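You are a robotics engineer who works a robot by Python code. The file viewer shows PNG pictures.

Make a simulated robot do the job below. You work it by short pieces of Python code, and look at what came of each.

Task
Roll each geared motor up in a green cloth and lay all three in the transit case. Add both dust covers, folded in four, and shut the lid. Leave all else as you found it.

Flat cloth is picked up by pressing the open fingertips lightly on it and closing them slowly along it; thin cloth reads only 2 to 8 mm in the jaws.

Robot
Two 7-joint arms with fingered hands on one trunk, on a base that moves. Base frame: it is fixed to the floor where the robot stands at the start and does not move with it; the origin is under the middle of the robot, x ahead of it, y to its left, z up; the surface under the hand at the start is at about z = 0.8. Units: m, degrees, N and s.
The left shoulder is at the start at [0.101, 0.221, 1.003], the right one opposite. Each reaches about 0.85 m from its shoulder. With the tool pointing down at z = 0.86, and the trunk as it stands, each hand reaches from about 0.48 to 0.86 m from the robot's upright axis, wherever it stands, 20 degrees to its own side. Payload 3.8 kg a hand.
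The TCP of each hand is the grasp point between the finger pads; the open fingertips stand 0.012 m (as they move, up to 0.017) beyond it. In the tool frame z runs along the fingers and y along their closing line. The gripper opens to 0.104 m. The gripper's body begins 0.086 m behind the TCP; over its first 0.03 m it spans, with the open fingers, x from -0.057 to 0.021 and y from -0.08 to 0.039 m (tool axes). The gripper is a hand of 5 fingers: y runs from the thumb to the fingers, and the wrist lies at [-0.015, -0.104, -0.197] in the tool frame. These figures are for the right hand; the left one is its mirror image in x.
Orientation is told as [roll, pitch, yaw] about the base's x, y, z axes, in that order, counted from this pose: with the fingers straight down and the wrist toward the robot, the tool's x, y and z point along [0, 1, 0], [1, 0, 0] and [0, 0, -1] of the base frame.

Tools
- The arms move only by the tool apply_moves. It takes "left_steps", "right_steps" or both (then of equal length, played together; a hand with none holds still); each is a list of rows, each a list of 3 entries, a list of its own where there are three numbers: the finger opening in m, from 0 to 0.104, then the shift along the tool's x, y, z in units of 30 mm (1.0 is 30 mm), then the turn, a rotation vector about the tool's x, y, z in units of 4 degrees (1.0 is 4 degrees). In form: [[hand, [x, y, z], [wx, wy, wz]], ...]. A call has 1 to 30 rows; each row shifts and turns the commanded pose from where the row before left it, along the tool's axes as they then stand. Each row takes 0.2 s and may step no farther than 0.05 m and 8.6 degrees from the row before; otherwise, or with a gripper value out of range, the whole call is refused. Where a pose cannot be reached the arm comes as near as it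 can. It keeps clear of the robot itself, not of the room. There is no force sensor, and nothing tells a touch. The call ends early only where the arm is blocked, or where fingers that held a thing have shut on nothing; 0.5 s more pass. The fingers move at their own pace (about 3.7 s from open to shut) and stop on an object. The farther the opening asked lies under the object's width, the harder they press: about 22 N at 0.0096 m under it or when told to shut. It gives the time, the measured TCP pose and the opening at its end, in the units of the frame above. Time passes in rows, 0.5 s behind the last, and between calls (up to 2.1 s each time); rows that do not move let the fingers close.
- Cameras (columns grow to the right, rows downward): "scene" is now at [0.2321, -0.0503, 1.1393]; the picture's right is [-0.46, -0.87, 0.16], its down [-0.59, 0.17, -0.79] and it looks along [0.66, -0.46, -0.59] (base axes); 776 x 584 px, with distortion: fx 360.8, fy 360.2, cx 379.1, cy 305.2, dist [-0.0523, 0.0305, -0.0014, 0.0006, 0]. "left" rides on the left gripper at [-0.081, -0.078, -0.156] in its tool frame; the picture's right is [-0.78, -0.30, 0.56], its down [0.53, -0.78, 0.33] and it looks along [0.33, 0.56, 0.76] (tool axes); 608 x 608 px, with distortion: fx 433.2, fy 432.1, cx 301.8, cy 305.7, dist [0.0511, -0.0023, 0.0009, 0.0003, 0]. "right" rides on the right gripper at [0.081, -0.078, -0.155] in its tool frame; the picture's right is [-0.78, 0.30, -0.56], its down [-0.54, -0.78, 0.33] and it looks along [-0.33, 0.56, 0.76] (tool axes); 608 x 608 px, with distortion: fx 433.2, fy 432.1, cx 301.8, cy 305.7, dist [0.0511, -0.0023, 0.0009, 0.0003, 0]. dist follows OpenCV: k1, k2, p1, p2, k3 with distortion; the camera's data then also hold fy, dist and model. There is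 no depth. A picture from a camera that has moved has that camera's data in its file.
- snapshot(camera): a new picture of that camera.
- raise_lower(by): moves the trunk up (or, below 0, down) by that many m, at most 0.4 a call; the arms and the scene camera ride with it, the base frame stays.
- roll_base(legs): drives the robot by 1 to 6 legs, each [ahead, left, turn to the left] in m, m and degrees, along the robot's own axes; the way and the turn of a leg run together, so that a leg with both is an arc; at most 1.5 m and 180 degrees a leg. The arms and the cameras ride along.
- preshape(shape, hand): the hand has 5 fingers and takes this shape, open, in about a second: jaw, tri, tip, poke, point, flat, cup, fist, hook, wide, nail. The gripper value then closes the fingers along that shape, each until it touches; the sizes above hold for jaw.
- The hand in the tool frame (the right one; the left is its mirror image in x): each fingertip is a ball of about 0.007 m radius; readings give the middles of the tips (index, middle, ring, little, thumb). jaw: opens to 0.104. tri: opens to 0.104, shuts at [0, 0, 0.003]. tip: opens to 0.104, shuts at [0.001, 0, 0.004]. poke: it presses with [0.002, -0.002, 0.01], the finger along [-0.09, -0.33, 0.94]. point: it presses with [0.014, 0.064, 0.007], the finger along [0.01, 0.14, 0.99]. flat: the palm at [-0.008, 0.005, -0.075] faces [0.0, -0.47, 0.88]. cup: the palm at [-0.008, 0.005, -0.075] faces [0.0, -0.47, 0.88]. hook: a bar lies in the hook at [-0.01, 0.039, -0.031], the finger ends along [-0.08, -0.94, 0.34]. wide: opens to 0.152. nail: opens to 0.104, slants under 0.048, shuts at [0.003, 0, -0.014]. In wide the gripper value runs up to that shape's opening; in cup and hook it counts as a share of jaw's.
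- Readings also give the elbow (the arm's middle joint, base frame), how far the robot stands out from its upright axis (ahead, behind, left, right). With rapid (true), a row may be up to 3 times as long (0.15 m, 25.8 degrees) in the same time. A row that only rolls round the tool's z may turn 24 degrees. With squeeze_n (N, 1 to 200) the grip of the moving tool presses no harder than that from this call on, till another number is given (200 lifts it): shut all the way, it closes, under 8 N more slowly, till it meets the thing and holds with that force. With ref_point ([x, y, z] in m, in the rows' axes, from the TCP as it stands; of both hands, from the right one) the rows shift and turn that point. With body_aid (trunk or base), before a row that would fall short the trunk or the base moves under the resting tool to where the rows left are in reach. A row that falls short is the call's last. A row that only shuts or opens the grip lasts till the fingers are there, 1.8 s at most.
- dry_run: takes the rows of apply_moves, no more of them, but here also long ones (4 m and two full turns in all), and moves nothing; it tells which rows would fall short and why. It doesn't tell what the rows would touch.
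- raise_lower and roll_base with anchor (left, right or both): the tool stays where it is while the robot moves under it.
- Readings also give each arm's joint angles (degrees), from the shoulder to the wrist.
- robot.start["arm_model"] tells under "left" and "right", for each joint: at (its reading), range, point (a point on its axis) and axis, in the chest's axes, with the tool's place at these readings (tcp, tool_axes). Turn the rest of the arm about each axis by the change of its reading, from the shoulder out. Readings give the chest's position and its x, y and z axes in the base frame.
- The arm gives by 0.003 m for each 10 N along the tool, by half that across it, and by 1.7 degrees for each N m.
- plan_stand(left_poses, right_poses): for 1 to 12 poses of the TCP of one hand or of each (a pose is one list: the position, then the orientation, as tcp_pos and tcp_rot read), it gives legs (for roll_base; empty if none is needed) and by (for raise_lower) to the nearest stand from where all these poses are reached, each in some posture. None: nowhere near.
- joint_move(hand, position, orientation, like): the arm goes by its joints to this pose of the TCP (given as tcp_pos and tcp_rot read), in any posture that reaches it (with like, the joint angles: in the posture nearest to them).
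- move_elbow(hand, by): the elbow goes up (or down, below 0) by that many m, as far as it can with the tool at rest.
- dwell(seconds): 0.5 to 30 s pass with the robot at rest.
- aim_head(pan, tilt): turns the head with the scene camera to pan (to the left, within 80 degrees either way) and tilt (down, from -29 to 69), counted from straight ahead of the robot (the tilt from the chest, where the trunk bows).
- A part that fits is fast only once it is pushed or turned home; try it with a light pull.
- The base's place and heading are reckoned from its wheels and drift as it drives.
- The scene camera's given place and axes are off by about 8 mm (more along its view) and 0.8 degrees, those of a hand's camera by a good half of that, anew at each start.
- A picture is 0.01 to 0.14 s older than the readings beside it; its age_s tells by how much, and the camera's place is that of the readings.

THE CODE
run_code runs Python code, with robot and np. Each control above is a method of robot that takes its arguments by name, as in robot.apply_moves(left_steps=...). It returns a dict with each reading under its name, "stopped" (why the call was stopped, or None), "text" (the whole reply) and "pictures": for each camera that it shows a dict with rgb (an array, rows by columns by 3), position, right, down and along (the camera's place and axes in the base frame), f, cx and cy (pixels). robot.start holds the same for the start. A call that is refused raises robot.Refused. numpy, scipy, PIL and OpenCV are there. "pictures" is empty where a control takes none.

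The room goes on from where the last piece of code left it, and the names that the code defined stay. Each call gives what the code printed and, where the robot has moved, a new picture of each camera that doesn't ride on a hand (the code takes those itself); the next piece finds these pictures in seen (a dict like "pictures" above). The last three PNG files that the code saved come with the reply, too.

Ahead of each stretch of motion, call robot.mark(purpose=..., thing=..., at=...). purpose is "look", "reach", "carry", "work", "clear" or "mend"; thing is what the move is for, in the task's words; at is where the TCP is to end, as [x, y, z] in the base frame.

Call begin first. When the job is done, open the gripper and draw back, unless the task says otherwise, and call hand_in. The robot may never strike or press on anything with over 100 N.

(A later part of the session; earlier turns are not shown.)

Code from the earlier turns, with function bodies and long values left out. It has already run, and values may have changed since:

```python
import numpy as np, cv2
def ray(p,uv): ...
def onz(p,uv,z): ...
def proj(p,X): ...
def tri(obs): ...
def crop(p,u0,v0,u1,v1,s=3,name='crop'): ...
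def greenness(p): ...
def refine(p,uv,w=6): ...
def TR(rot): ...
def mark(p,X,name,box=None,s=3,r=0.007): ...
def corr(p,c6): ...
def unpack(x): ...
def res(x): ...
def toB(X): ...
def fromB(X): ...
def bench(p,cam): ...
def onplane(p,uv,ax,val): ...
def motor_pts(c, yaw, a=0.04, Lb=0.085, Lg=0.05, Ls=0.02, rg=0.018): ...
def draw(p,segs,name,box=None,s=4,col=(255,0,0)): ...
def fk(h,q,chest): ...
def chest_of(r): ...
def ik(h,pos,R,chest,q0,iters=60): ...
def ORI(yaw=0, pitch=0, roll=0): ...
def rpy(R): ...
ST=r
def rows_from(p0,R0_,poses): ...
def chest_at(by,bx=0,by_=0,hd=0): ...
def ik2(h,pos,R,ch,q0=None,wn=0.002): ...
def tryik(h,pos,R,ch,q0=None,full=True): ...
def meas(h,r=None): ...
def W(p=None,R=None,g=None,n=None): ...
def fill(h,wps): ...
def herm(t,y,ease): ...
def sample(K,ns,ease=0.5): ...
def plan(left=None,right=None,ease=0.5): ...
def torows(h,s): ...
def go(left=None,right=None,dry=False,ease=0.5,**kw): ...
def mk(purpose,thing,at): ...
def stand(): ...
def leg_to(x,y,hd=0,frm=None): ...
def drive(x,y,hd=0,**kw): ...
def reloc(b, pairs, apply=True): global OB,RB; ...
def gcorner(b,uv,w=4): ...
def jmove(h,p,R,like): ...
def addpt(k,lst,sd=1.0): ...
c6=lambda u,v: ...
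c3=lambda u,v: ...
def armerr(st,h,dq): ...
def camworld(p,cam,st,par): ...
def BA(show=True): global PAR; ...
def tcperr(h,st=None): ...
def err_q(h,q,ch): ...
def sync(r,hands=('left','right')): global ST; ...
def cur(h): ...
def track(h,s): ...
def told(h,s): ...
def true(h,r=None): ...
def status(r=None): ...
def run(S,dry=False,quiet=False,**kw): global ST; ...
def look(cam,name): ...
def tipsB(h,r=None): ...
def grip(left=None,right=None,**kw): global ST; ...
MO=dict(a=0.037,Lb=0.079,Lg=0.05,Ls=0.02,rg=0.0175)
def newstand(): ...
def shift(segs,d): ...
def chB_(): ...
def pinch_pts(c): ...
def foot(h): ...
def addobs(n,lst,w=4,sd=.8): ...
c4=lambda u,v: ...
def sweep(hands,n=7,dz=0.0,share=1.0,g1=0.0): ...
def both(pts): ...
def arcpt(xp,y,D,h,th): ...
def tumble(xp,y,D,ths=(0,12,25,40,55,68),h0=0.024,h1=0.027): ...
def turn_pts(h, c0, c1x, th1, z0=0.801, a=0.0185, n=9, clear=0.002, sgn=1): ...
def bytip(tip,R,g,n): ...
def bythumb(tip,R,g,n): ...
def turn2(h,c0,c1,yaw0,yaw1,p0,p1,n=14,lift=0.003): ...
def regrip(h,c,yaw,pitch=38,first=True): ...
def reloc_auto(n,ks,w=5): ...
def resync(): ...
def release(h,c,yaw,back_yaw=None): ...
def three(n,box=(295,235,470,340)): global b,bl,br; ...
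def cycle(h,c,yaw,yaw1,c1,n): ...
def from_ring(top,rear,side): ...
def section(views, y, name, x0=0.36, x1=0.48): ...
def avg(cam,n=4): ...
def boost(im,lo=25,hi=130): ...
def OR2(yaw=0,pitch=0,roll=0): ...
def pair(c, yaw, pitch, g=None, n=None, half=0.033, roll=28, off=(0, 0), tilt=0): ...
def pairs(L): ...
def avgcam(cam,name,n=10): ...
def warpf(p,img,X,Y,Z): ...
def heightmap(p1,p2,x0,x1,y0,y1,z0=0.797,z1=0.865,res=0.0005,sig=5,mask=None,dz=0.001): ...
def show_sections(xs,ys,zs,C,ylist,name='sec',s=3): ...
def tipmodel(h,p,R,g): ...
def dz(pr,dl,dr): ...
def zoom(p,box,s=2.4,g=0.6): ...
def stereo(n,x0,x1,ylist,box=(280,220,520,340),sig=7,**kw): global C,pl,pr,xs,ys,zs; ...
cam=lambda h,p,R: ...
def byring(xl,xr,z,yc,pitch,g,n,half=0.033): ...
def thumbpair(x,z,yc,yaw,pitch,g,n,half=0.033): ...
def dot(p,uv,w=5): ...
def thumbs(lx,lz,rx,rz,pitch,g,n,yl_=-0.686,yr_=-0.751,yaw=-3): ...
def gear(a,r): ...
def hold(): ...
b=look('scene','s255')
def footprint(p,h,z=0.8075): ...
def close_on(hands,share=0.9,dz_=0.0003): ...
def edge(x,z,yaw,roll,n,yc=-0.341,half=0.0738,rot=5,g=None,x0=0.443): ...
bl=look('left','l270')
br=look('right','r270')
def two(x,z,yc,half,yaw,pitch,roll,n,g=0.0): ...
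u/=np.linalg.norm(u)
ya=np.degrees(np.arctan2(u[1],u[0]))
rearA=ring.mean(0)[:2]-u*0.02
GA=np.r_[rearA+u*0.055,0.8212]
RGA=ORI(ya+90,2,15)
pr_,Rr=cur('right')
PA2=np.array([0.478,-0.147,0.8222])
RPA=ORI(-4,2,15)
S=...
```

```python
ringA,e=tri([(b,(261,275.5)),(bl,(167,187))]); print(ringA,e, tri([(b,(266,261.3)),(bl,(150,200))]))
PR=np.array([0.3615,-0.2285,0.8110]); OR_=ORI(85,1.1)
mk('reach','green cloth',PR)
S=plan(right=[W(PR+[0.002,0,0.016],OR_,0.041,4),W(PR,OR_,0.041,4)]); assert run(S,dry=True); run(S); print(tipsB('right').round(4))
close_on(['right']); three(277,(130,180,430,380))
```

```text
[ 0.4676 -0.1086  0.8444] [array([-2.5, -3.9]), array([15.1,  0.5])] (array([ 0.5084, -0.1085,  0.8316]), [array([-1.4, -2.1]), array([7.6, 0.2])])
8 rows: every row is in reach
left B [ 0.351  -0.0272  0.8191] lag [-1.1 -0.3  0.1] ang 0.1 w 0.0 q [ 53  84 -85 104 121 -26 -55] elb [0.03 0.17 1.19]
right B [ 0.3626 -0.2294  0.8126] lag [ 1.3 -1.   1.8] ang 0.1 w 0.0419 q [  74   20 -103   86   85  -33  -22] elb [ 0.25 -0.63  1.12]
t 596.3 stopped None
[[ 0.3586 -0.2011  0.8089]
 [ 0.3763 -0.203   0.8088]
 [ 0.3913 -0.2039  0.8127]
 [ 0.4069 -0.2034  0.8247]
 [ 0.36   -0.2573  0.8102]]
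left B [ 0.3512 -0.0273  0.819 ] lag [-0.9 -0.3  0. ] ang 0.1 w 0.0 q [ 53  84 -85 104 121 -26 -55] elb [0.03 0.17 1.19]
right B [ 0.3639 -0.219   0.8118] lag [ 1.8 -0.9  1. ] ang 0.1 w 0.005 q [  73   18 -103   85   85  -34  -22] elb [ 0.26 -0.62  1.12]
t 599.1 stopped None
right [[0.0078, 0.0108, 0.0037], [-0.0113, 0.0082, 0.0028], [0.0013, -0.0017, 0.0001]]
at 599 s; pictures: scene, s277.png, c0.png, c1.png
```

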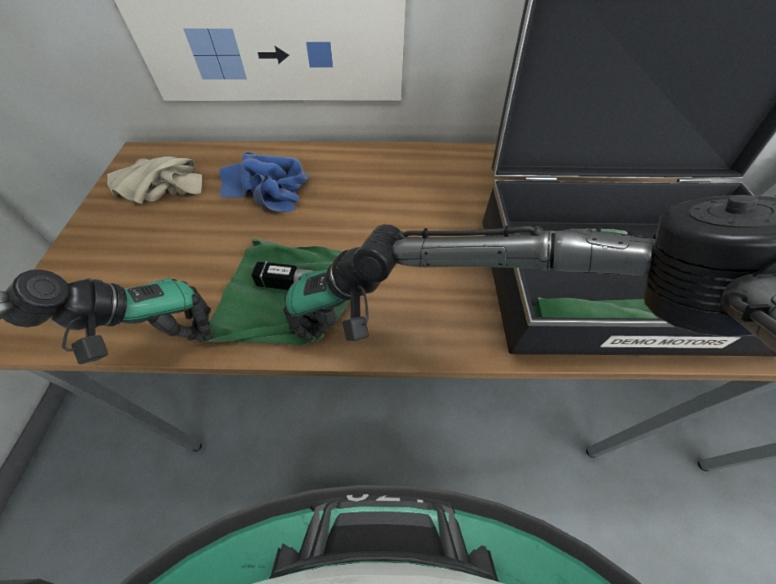

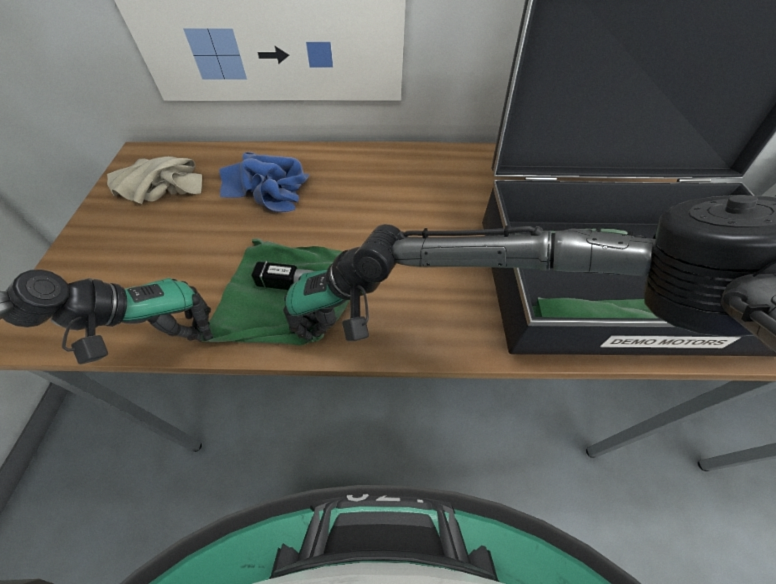

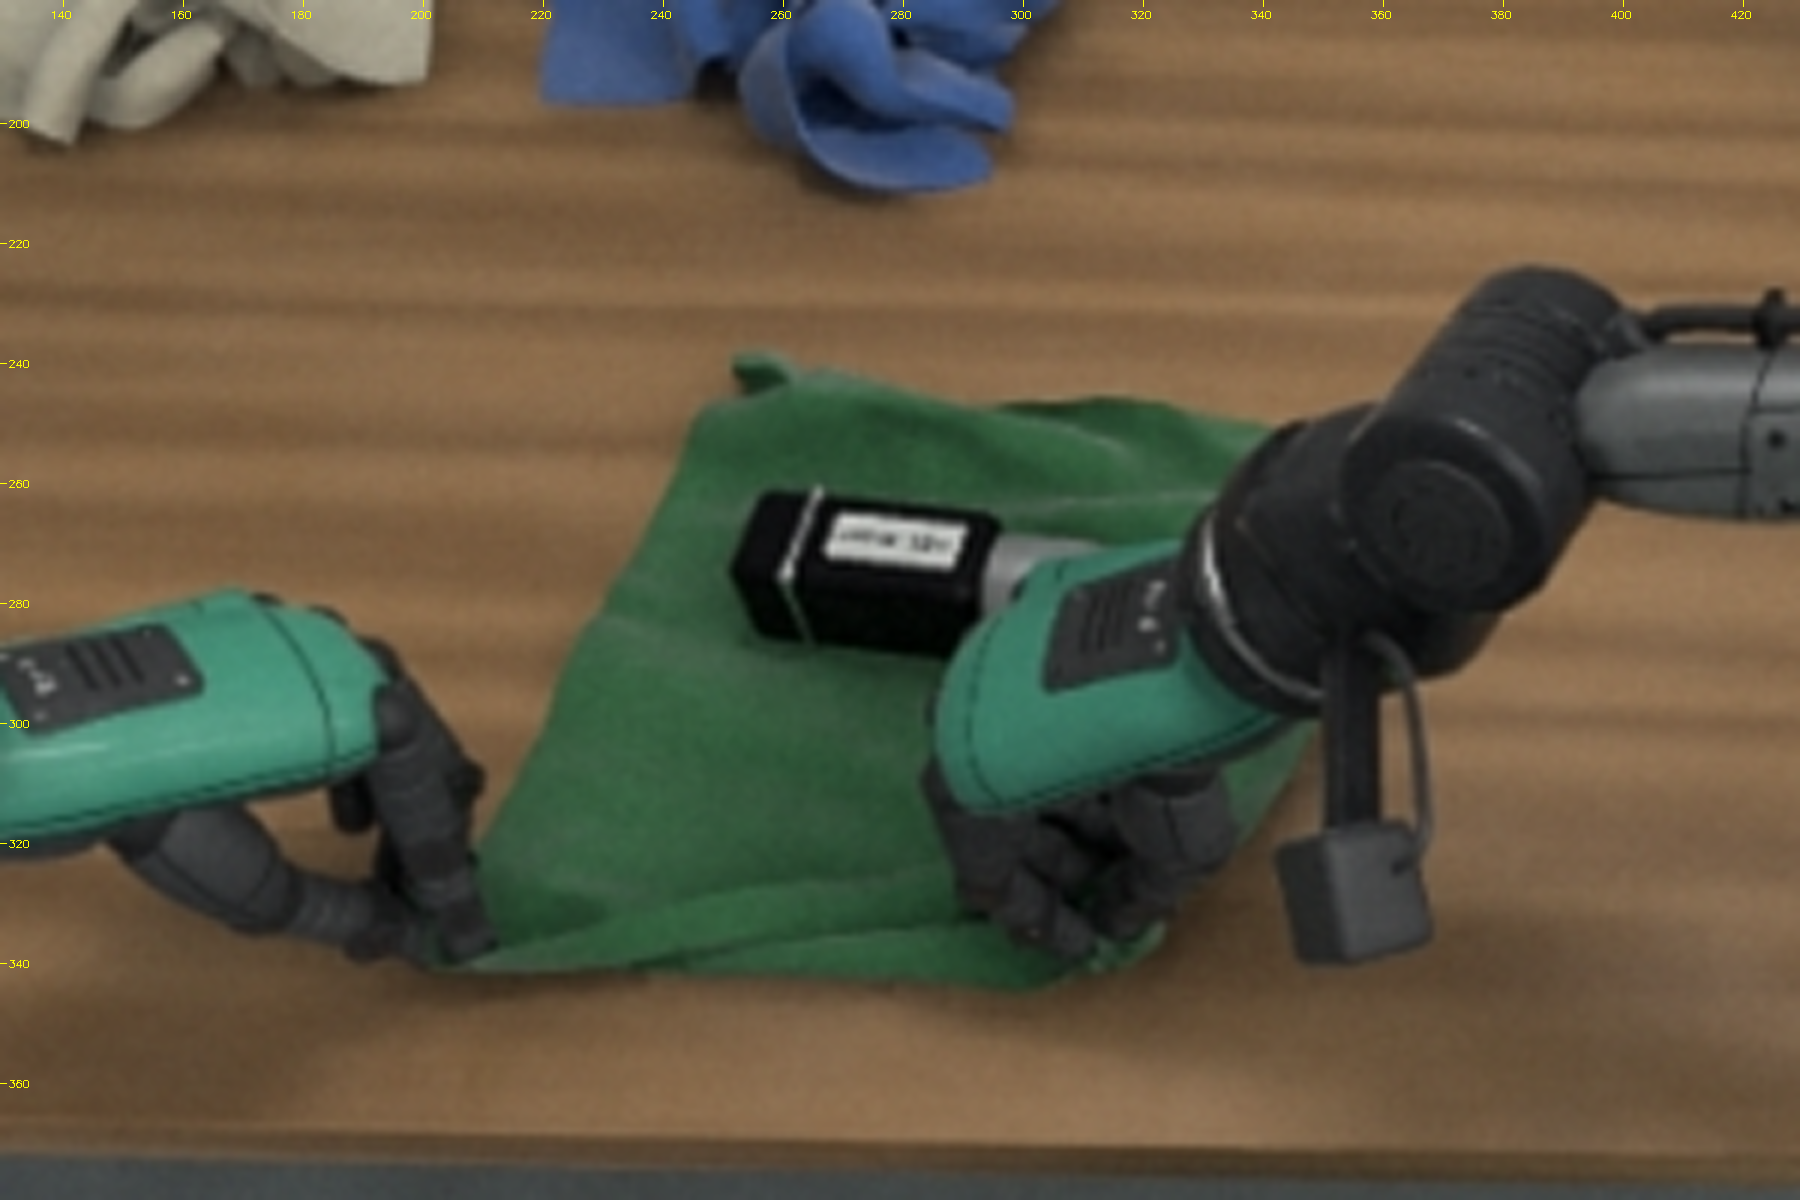

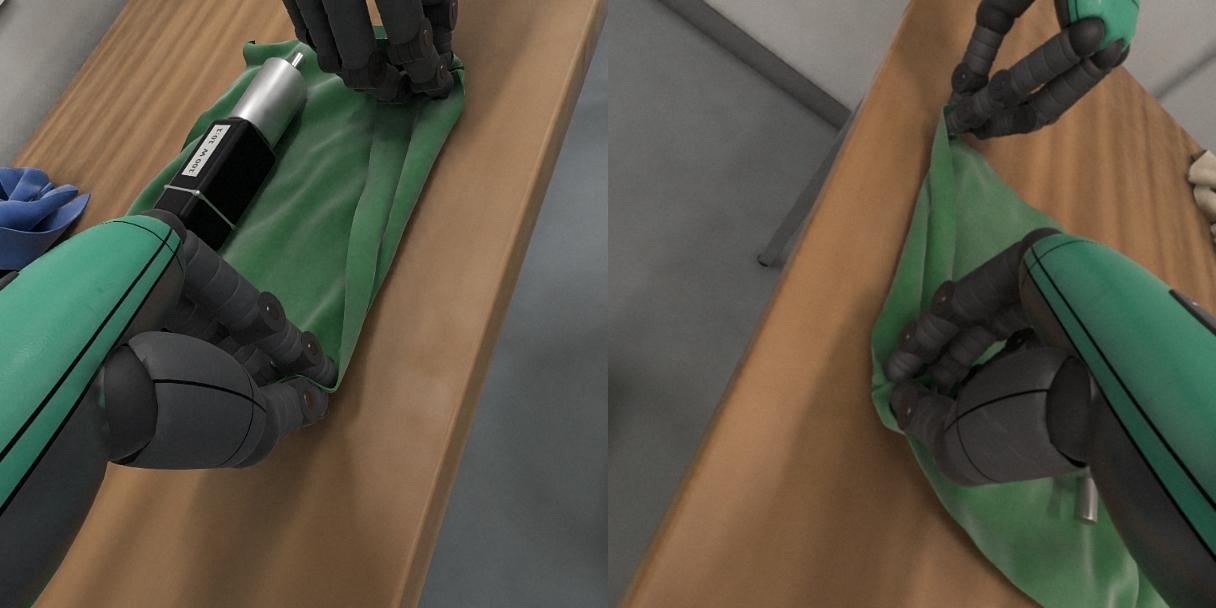

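```python
rg=onz(b,[(260.8,275.3),(265.8,261.0)],0.838); lb=onz(b,[(267,272.3),(289.5,274.3),(290.5,266.5),(269.3,265.2)],0.838); print(rg.round(4),lb.round(4))
yawA=-5.0; uA=np.array([np.cos(np.radians(yawA)),np.sin(np.radians(yawA)),0]); vA=np.array([-uA[1],uA[0],0]); cA=np.r_[rg.mean(0)[:2],0]-vA*0.035; print(cA)
sL=(cur('left')[0]-cA)@vA; sR=(cur('right')[0]-cA)@vA; print(sL,sR,(cur('left')[0]-cA)@uA,(cur('right')[0]-cA)@uA)
def fp(d,z,s): return cA+uA*d+vA*s+[0,0,z]
LP=[(-0.130,0.838,-48,-6),(-0.112,0.863,-50,-6),(-0.072,0.893,-53,-6),(-0.02,0.905,-55,-7),(0.025,0.888,-56,-8),(0.044,0.858,-56,-9),(0.046,0.829,-56,-10)]
RP_=[(-0.104,0.832,85,0),(-0.088,0.853,84,1),(-0.055,0.877,82,3),(-0.015,0.884,79,6),(0.017,0.872,75,9),(0.033,0.852,72,12),(0.0355,0.831,69,14)]
ns=[3,3,4,4,4,3,4]
S=plan(left=[W(fp(d,z,sL),ORI(y_,3,r_),0,n) for (d,z,y_,r_),n in zip(LP,ns)],right=[W(fp(d,z,sR),ORI(y_,0,r_),0,n) for (d,z,y_,r_),n in zip(RP_,ns)])
mk('work','green cloth',fp(0.046,0.829,sL))
assert run(S,dry=True); run(S); three(278,(180,200,400,340))
```

```text
[[ 0.4631 -0.1123  0.838 ]
 [ 0.4973 -0.1149  0.838 ]] [[ 0.4702 -0.1224  0.838 ]
 [ 0.4661 -0.1646  0.838 ]
 [ 0.4845 -0.1636  0.838 ]
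 [ 0.4871 -0.1234  0.838 ]]
[ 0.47713604 -0.1484435   0.        ]
0.11007504294878398 -0.07957020916060016 -0.13524436241837767 -0.10821863062285296
25 rows: every row is in reach
left B [ 0.5313 -0.043   0.8284] lag [-1.1 -0.4 -0.5] ang 0.2 w 0.0 q [ 65  43 -74  46 121 -61 -68] elb [0.2  0.06 1.12]
right B [ 0.507  -0.2324  0.83  ] lag [ 1.5 -1.8 -0.8] ang 0.6 w 0.0046 q [ 70  -4 -83  29 110 -54 -48] elb [ 0.26 -0.51  1.12]
t 604.8 stopped None
at 605 s; pictures: scene, s278.png, c0.png, c1.png
```

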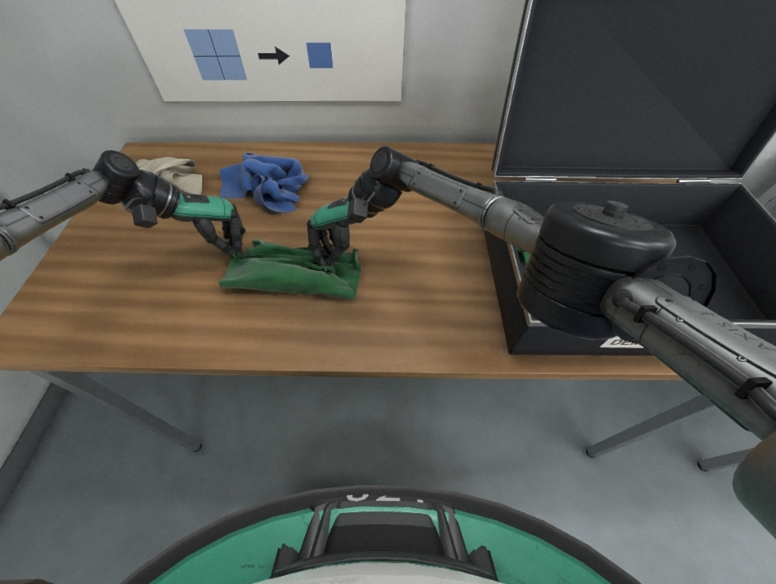

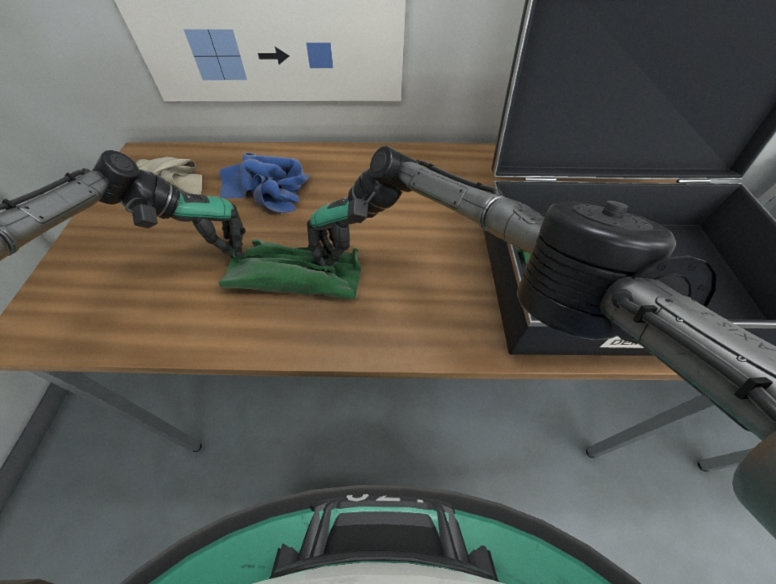

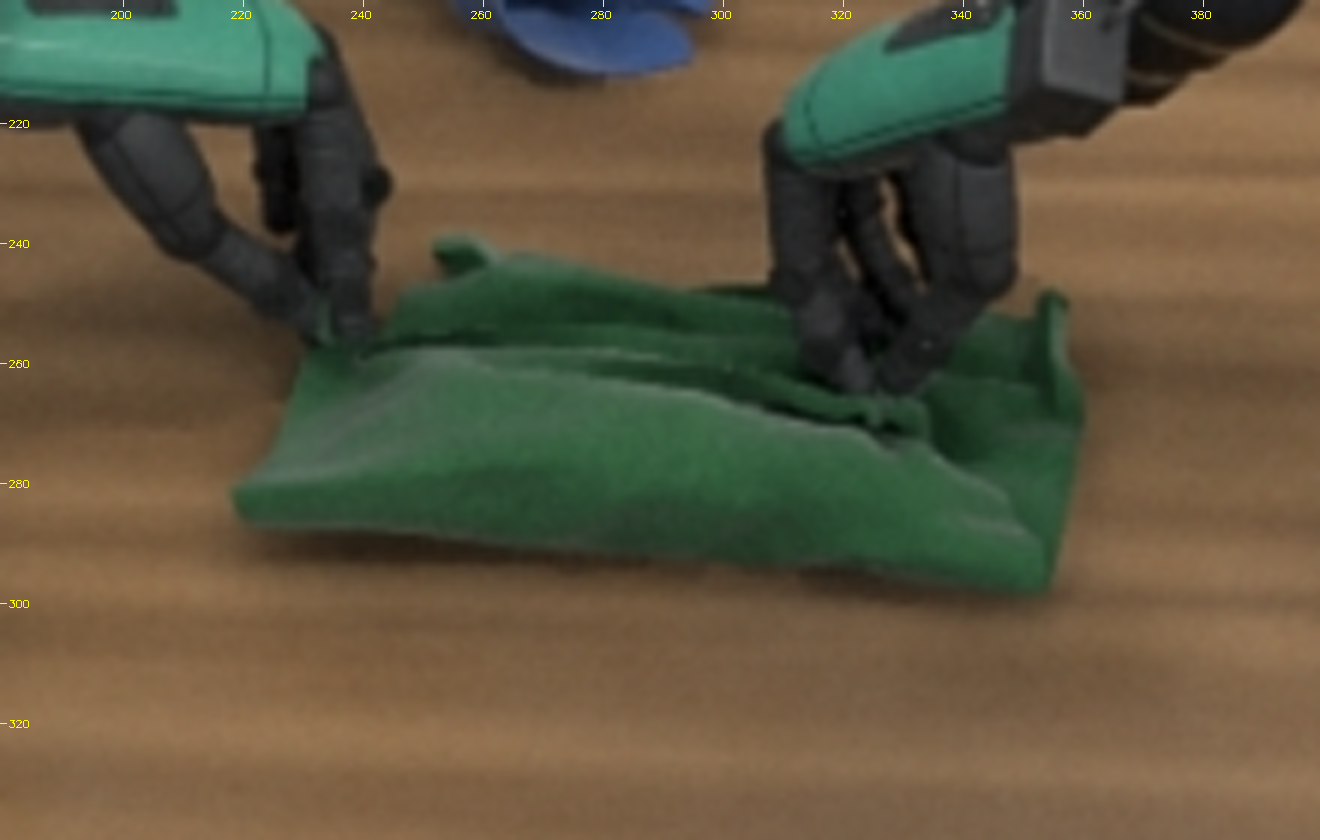

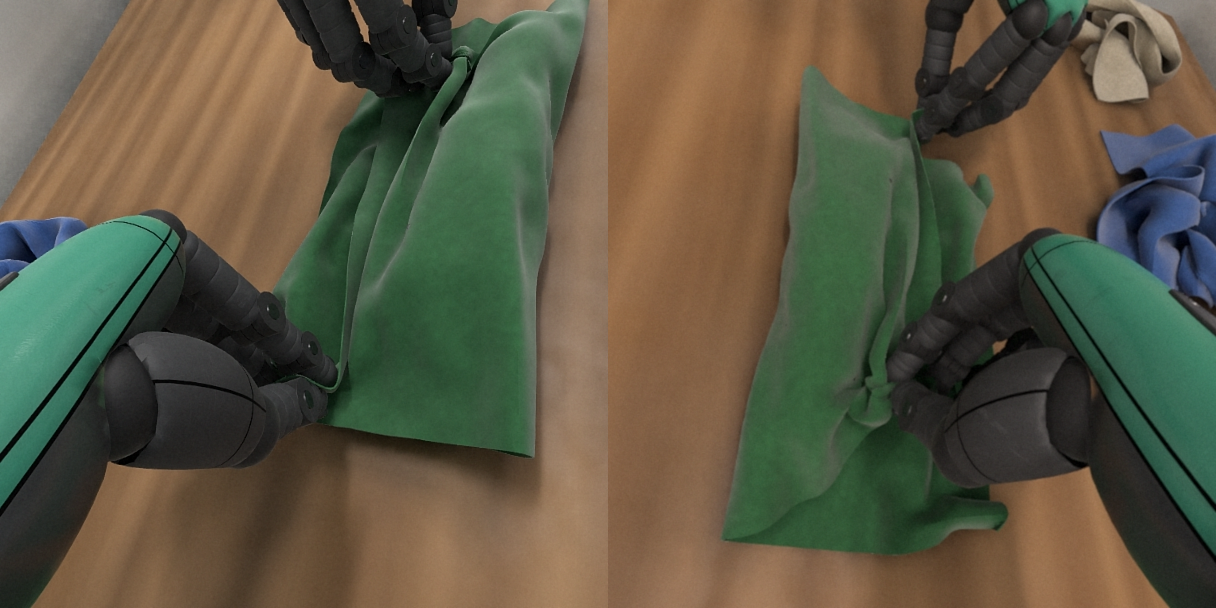

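```python
mk('clear','green cloth',fp(0.04,0.89,0.03))
LP=[(0.052,0.826,-56,-10,0.0,2),(0.053,0.826,-56,-10,0.022,3),(0.066,0.834,-56,-10,0.022,3),(0.066,0.868,-52,-9,0.026,3)]
RP_=[(0.040,0.828,69,14,0.0,2),(0.041,0.828,69,14,0.022,3),(0.052,0.837,68,14,0.022,3),(0.052,0.872,62,12,0.026,3)]
Lw=[W(fp(d,z,sL),ORI(y_,3,r_),g,n) for d,z,y_,r_,g,n in LP]; Rw=[W(fp(d,z,sR),ORI(y_,0,r_),g,n) for d,z,y_,r_,g,n in RP_]
dy=0.17   # the base will go this far to the left
Lw+=[W([0.505,-0.15,0.90],ORI(-30,5,-5),0.05,6),W([0.478,cA[1]-dy,0.885],ORI(yawA,8),0.064,6)]
Rw+=[W([0.475,-0.345,0.935],ORI(35,0,18),0.04,6),W([0.435,cA[1]-dy-0.155,0.957],OR2(0,6,28),0.07,6)]
S=plan(left=Lw[:4],right=Rw[:4]); assert run(S,dry=True); run(S); three(279,(180,200,400,340))
```

```text
11 rows: right hand would fall short: row 7 (row 7: the arm is stretched; short by 0.004 m and 0.0 degrees; another posture of the arm reaches the last pose; with body_aid the robot looks for a place from which the rows are in reach)
Traceback (most recent call last):
  File "code186", line 8, in <module>
    S=plan(left=Lw[:4],right=Rw[:4]); assert run(S,dry=True); run(S); three(279,(180,200,400,340))
                                             ~~~^^^^^^^^^^^^
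AssertionError
at 605 s; pictures: scene
```

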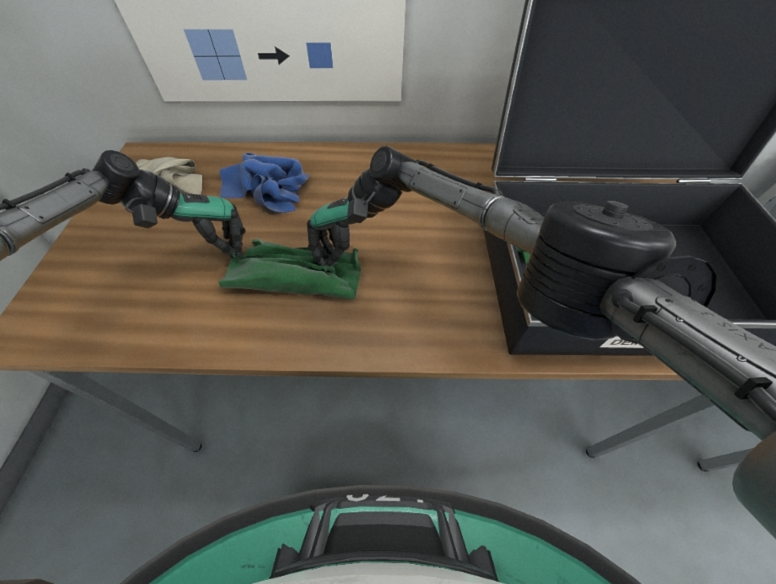

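```python
RP_=[(0.040,0.828,68,12,0.0,2),(0.041,0.828,67,11,0.022,3),(0.052,0.837,65,8,0.022,3),(0.052,0.872,60,8,0.026,3)]
Rw=[W(fp(d,z,sR),ORI(y_,0,r_),g,n) for d,z,y_,r_,g,n in RP_]
S=plan(left=Lw[:4],right=Rw[:4]); assert run(S,dry=True); run(S); three(279,(180,200,400,340))
```

```text
11 rows: every row is in reach
left B [ 0.5518 -0.0444  0.8679] lag [-0.5 -0.2 -0. ] ang 0.2 w 0.0264 q [ 70  44 -78  50 121 -59 -60] elb [0.2  0.07 1.14]
right B [ 0.5228 -0.2332  0.8715] lag [ 1.  -1.1 -0.2] ang 0.2 w 0.0254 q [ 78   7 -93  51 102 -43 -23] elb [ 0.27 -0.56  1.15]
t 607.6 stopped None
at 608 s; pictures: scene, s279.png, c0.png, c1.png
```

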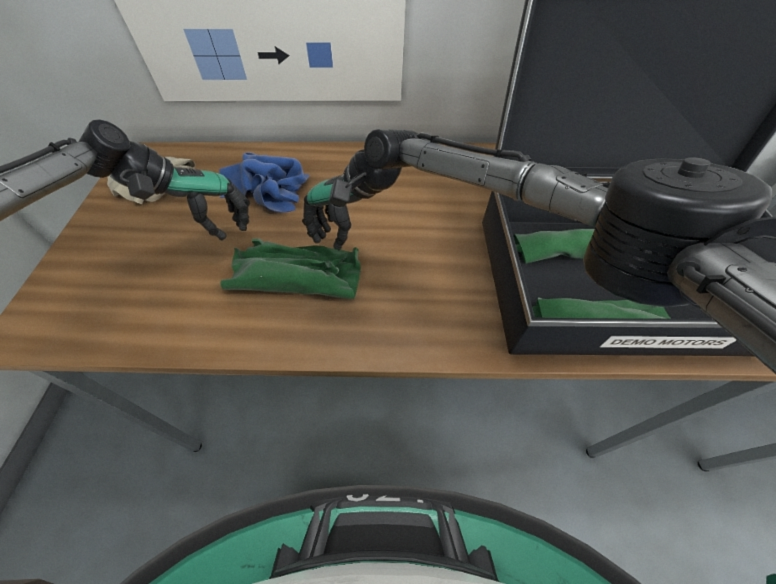

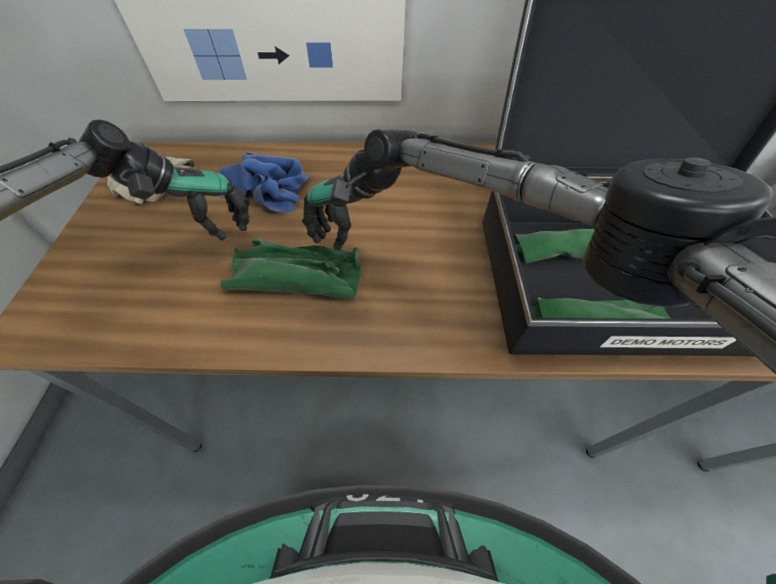

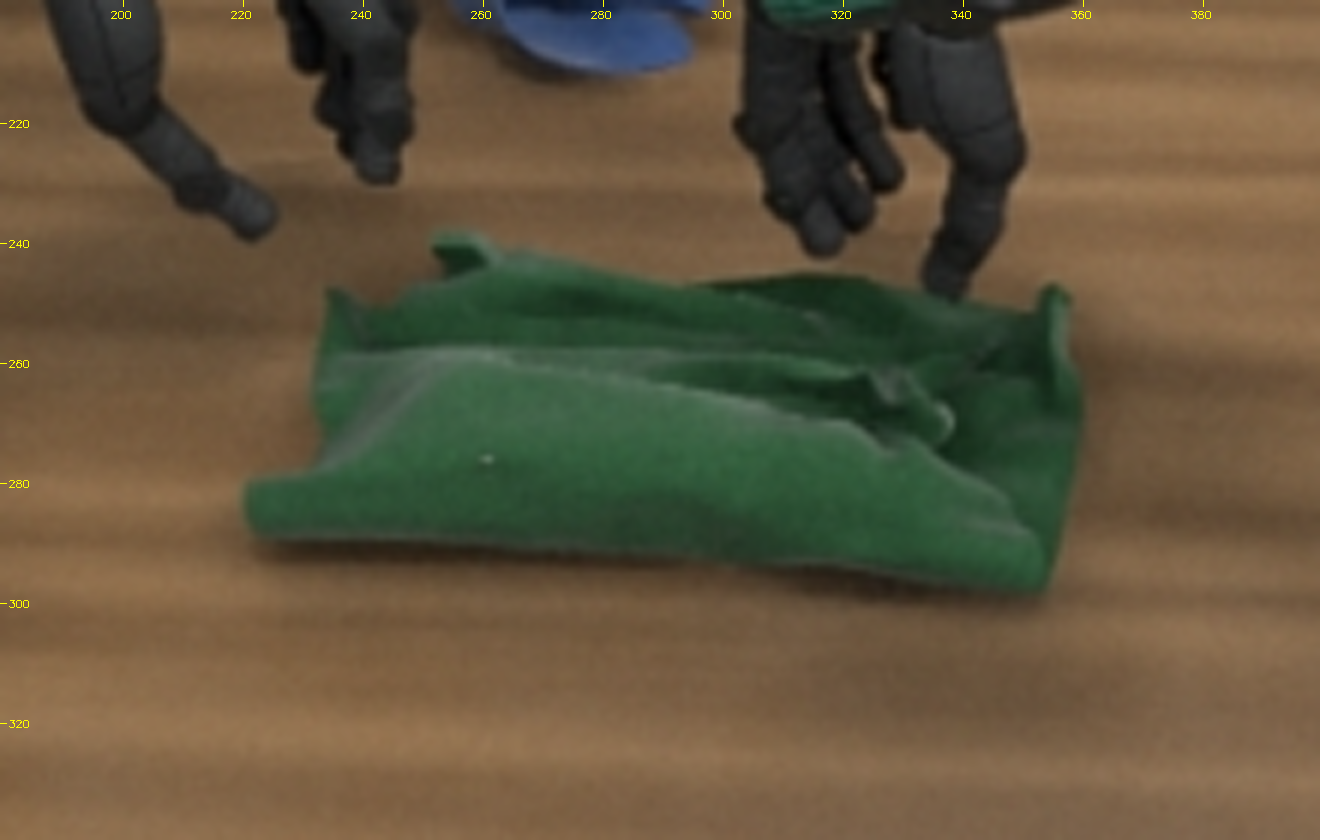

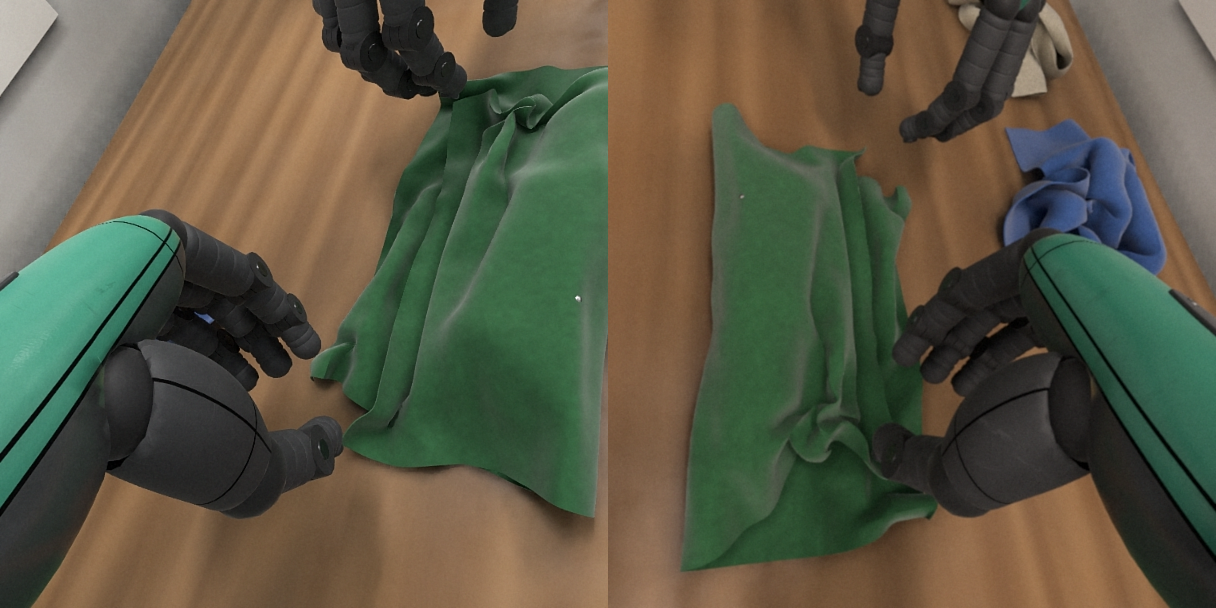

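```python
print(tri([(b,(260.7,275.8)),(bl,(577.5,298.5)),(br,(134,197))]))
pl=avgcam('left','l279a',8); pr=avgcam('right','r279a',8)
xs,ys,zs,C=heightmap(pl,pr,0.43,0.60,-0.26,-0.08,sig=7); show_sections(xs,ys,zs,C,[-0.10,-0.125,-0.15,-0.175,-0.20,-0.225])
mk('reach','geared motor in green cloth',[0.478,cA[1],0.87])
r=drive(-0.042,-0.161,0); status()
b=look('scene','s280'); reloc_auto('s280',['Knl','Knr','pbl','pbr','tfl'],w=5); b=look('scene','s280'); print(stand())
crop(b,280,200,520,340,6,'c0')
```

```text
(array([ 0.4635, -0.1115,  0.8362]), [array([-0. ,  0.2]), array([-1.2, -0.7]), array([-0.1, -0.5])])
stand (array([-0.04022525, -0.16130308]), np.float64(0.34339528666389363)) None 609.0
left B [0.5512 0.1319 0.8661] lag [0. 0. 0.] ang 0.0 w 0.0264 q [ 70  44 -78  50 121 -59 -60] elb [0.2  0.24 1.14]
right B [ 0.5226 -0.0573  0.8708] lag [0. 0. 0.] ang 0.0 w 0.0254 q [ 78   6 -93  51 102 -43 -23] elb [ 0.27 -0.39  1.15]
t 609.0 stopped None
['Knl', 'pbl', 'pbr', 'tfl']
reloc mm [0.9 3.5] deg -0.15 res [ 0.2  0.2 -0.6  0.4 -0.4 -0.4  1.  -0.4]
(array([-0.0393003 , -0.15758872]), np.float64(0.19433673186081002))
at 609 s; pictures: scene, sec.png, s280.png, c0.png
```

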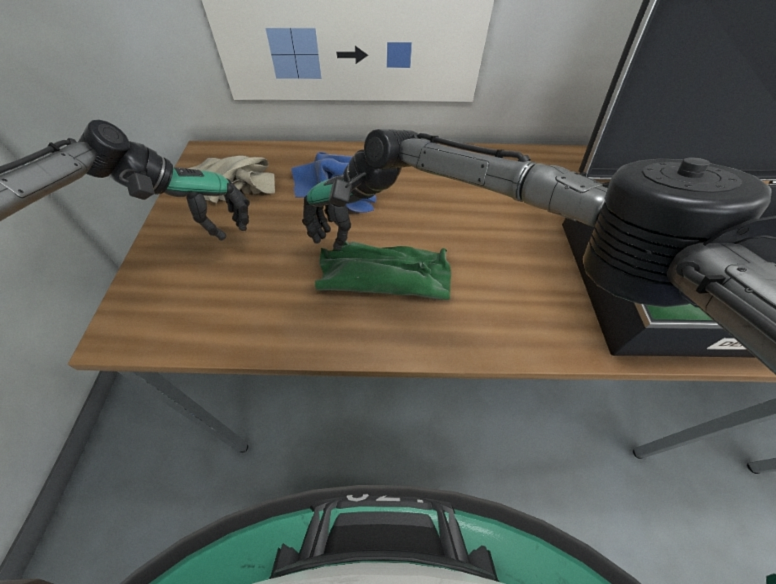

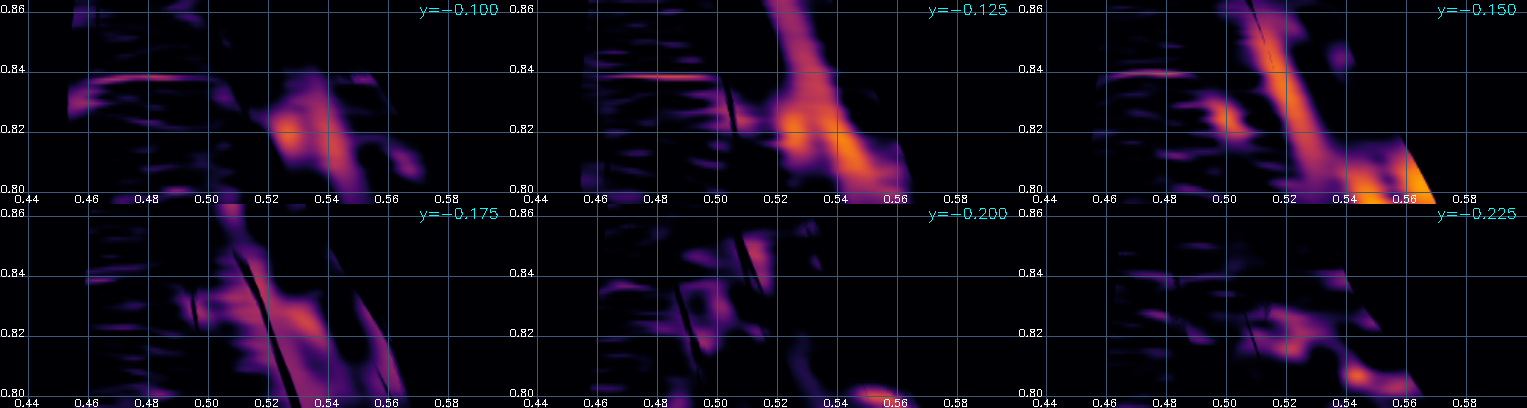

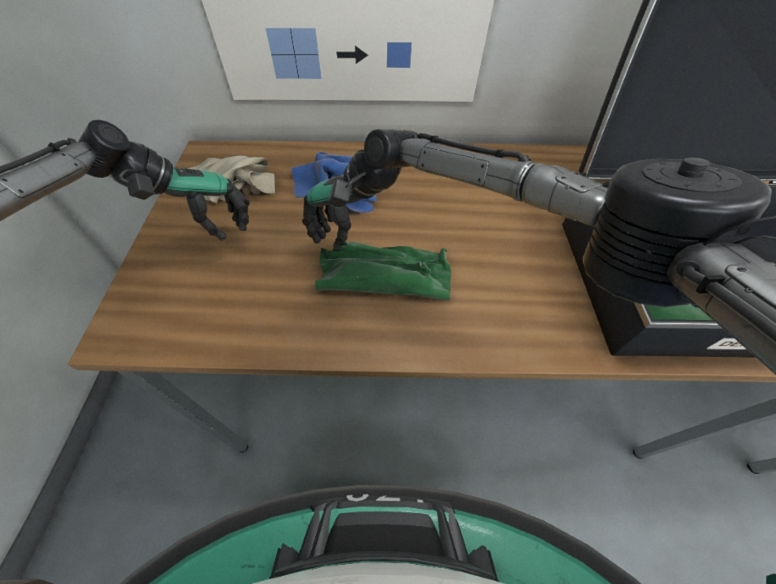

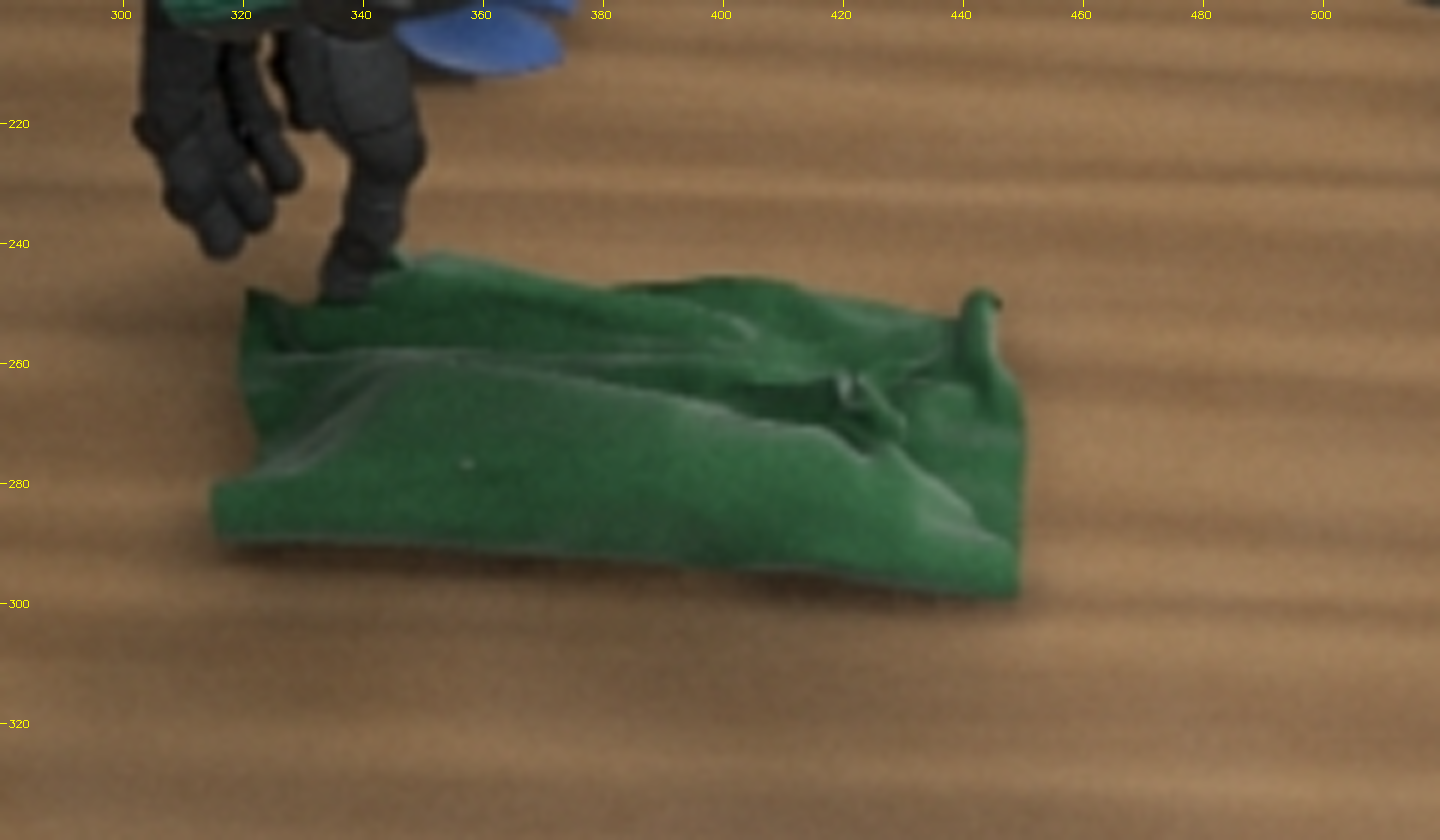

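```python
d_=onz(b,dot(b,(357.3,276.6),3),0.8365); print(d_)
c=np.array([d_[0]+0.0165,d_[1],0])-vA*0.037; c[2]=0.8201; print(c); yaw=-5.0
mk('reach','geared motor in green cloth',[c[0],c[1],0.8275])
S=plan(left=[W([0.515,-0.02,0.895],ORI(-30,5,-5),0.05,7),W([c[0]+0.002,c[1]+0.004,0.872],ORI(yaw,8),0.066,6),W([c[0]+0.002,c[1],0.8275],ORI(yaw,8),0.064,5)],
       right=[W([0.485,-0.215,0.94],ORI(32,2,18),0.04,7),W([0.442,-0.295,0.956],OR2(6,5,27),0.06,6),W([0.43,-0.305,0.957],OR2(0,6,28),0.07,5)])
print('cam gap',np.round([np.linalg.norm(cam('left',*a[:2])-cam('right',*c_[:2])) for a,c_ in zip(S['left'],S['right'])],3))
assert run(S,dry=True); run(S); grip(left=0.02); print(tipsB('left').round(4)); three(281,(280,200,520,340))
```

```text
[ 0.46437079 -0.11050147  0.8365    ]
[ 0.47764603 -0.14736067  0.8201    ]
cam gap [0.253 0.246 0.24  0.234 0.228 0.22  0.21  0.194 0.178 0.162 0.15  0.143
 0.142 0.148 0.157 0.166 0.175 0.18 ]
18 rows: every row is in reach
left B [ 0.4792 -0.1515  0.8273] lag [-0.5 -4.2 -0.1] ang 0.2 w 0.0637 q [ 66  27 -94  95  17 -64  83] elb [0.23 0.17 1.1 ]
right B [ 0.4296 -0.3092  0.9562] lag [-0.4 -4.2 -0.8] ang 0.4 w 0.069 q [ 79  74 -96 124  40 -32  83] elb [ 0.09 -0.65  1.2 ]
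t 613.8 stopped None
left B [ 0.4787 -0.1514  0.8274] lag [-0.9 -4.1 -0. ] ang 0.2 w 0.0287 q [ 66  28 -94  95  18 -64  83] elb [0.23 0.17 1.1 ]
right B [ 0.4296 -0.3093  0.9559] lag [-0.4 -4.3 -1.1] ang 0.4 w 0.069 q [ 79  74 -96 124  40 -32  83] elb [ 0.09 -0.65  1.2 ]
t 615.3 stopped None
[[ 0.4993 -0.1595  0.826 ]
 [ 0.4998 -0.1416  0.8263]
 [ 0.4978 -0.1255  0.829 ]
 [ 0.4958 -0.1112  0.8416]
 [ 0.4496 -0.1517  0.8195]]
at 616 s; pictures: scene, s281.png, c0.png, c1.png
```

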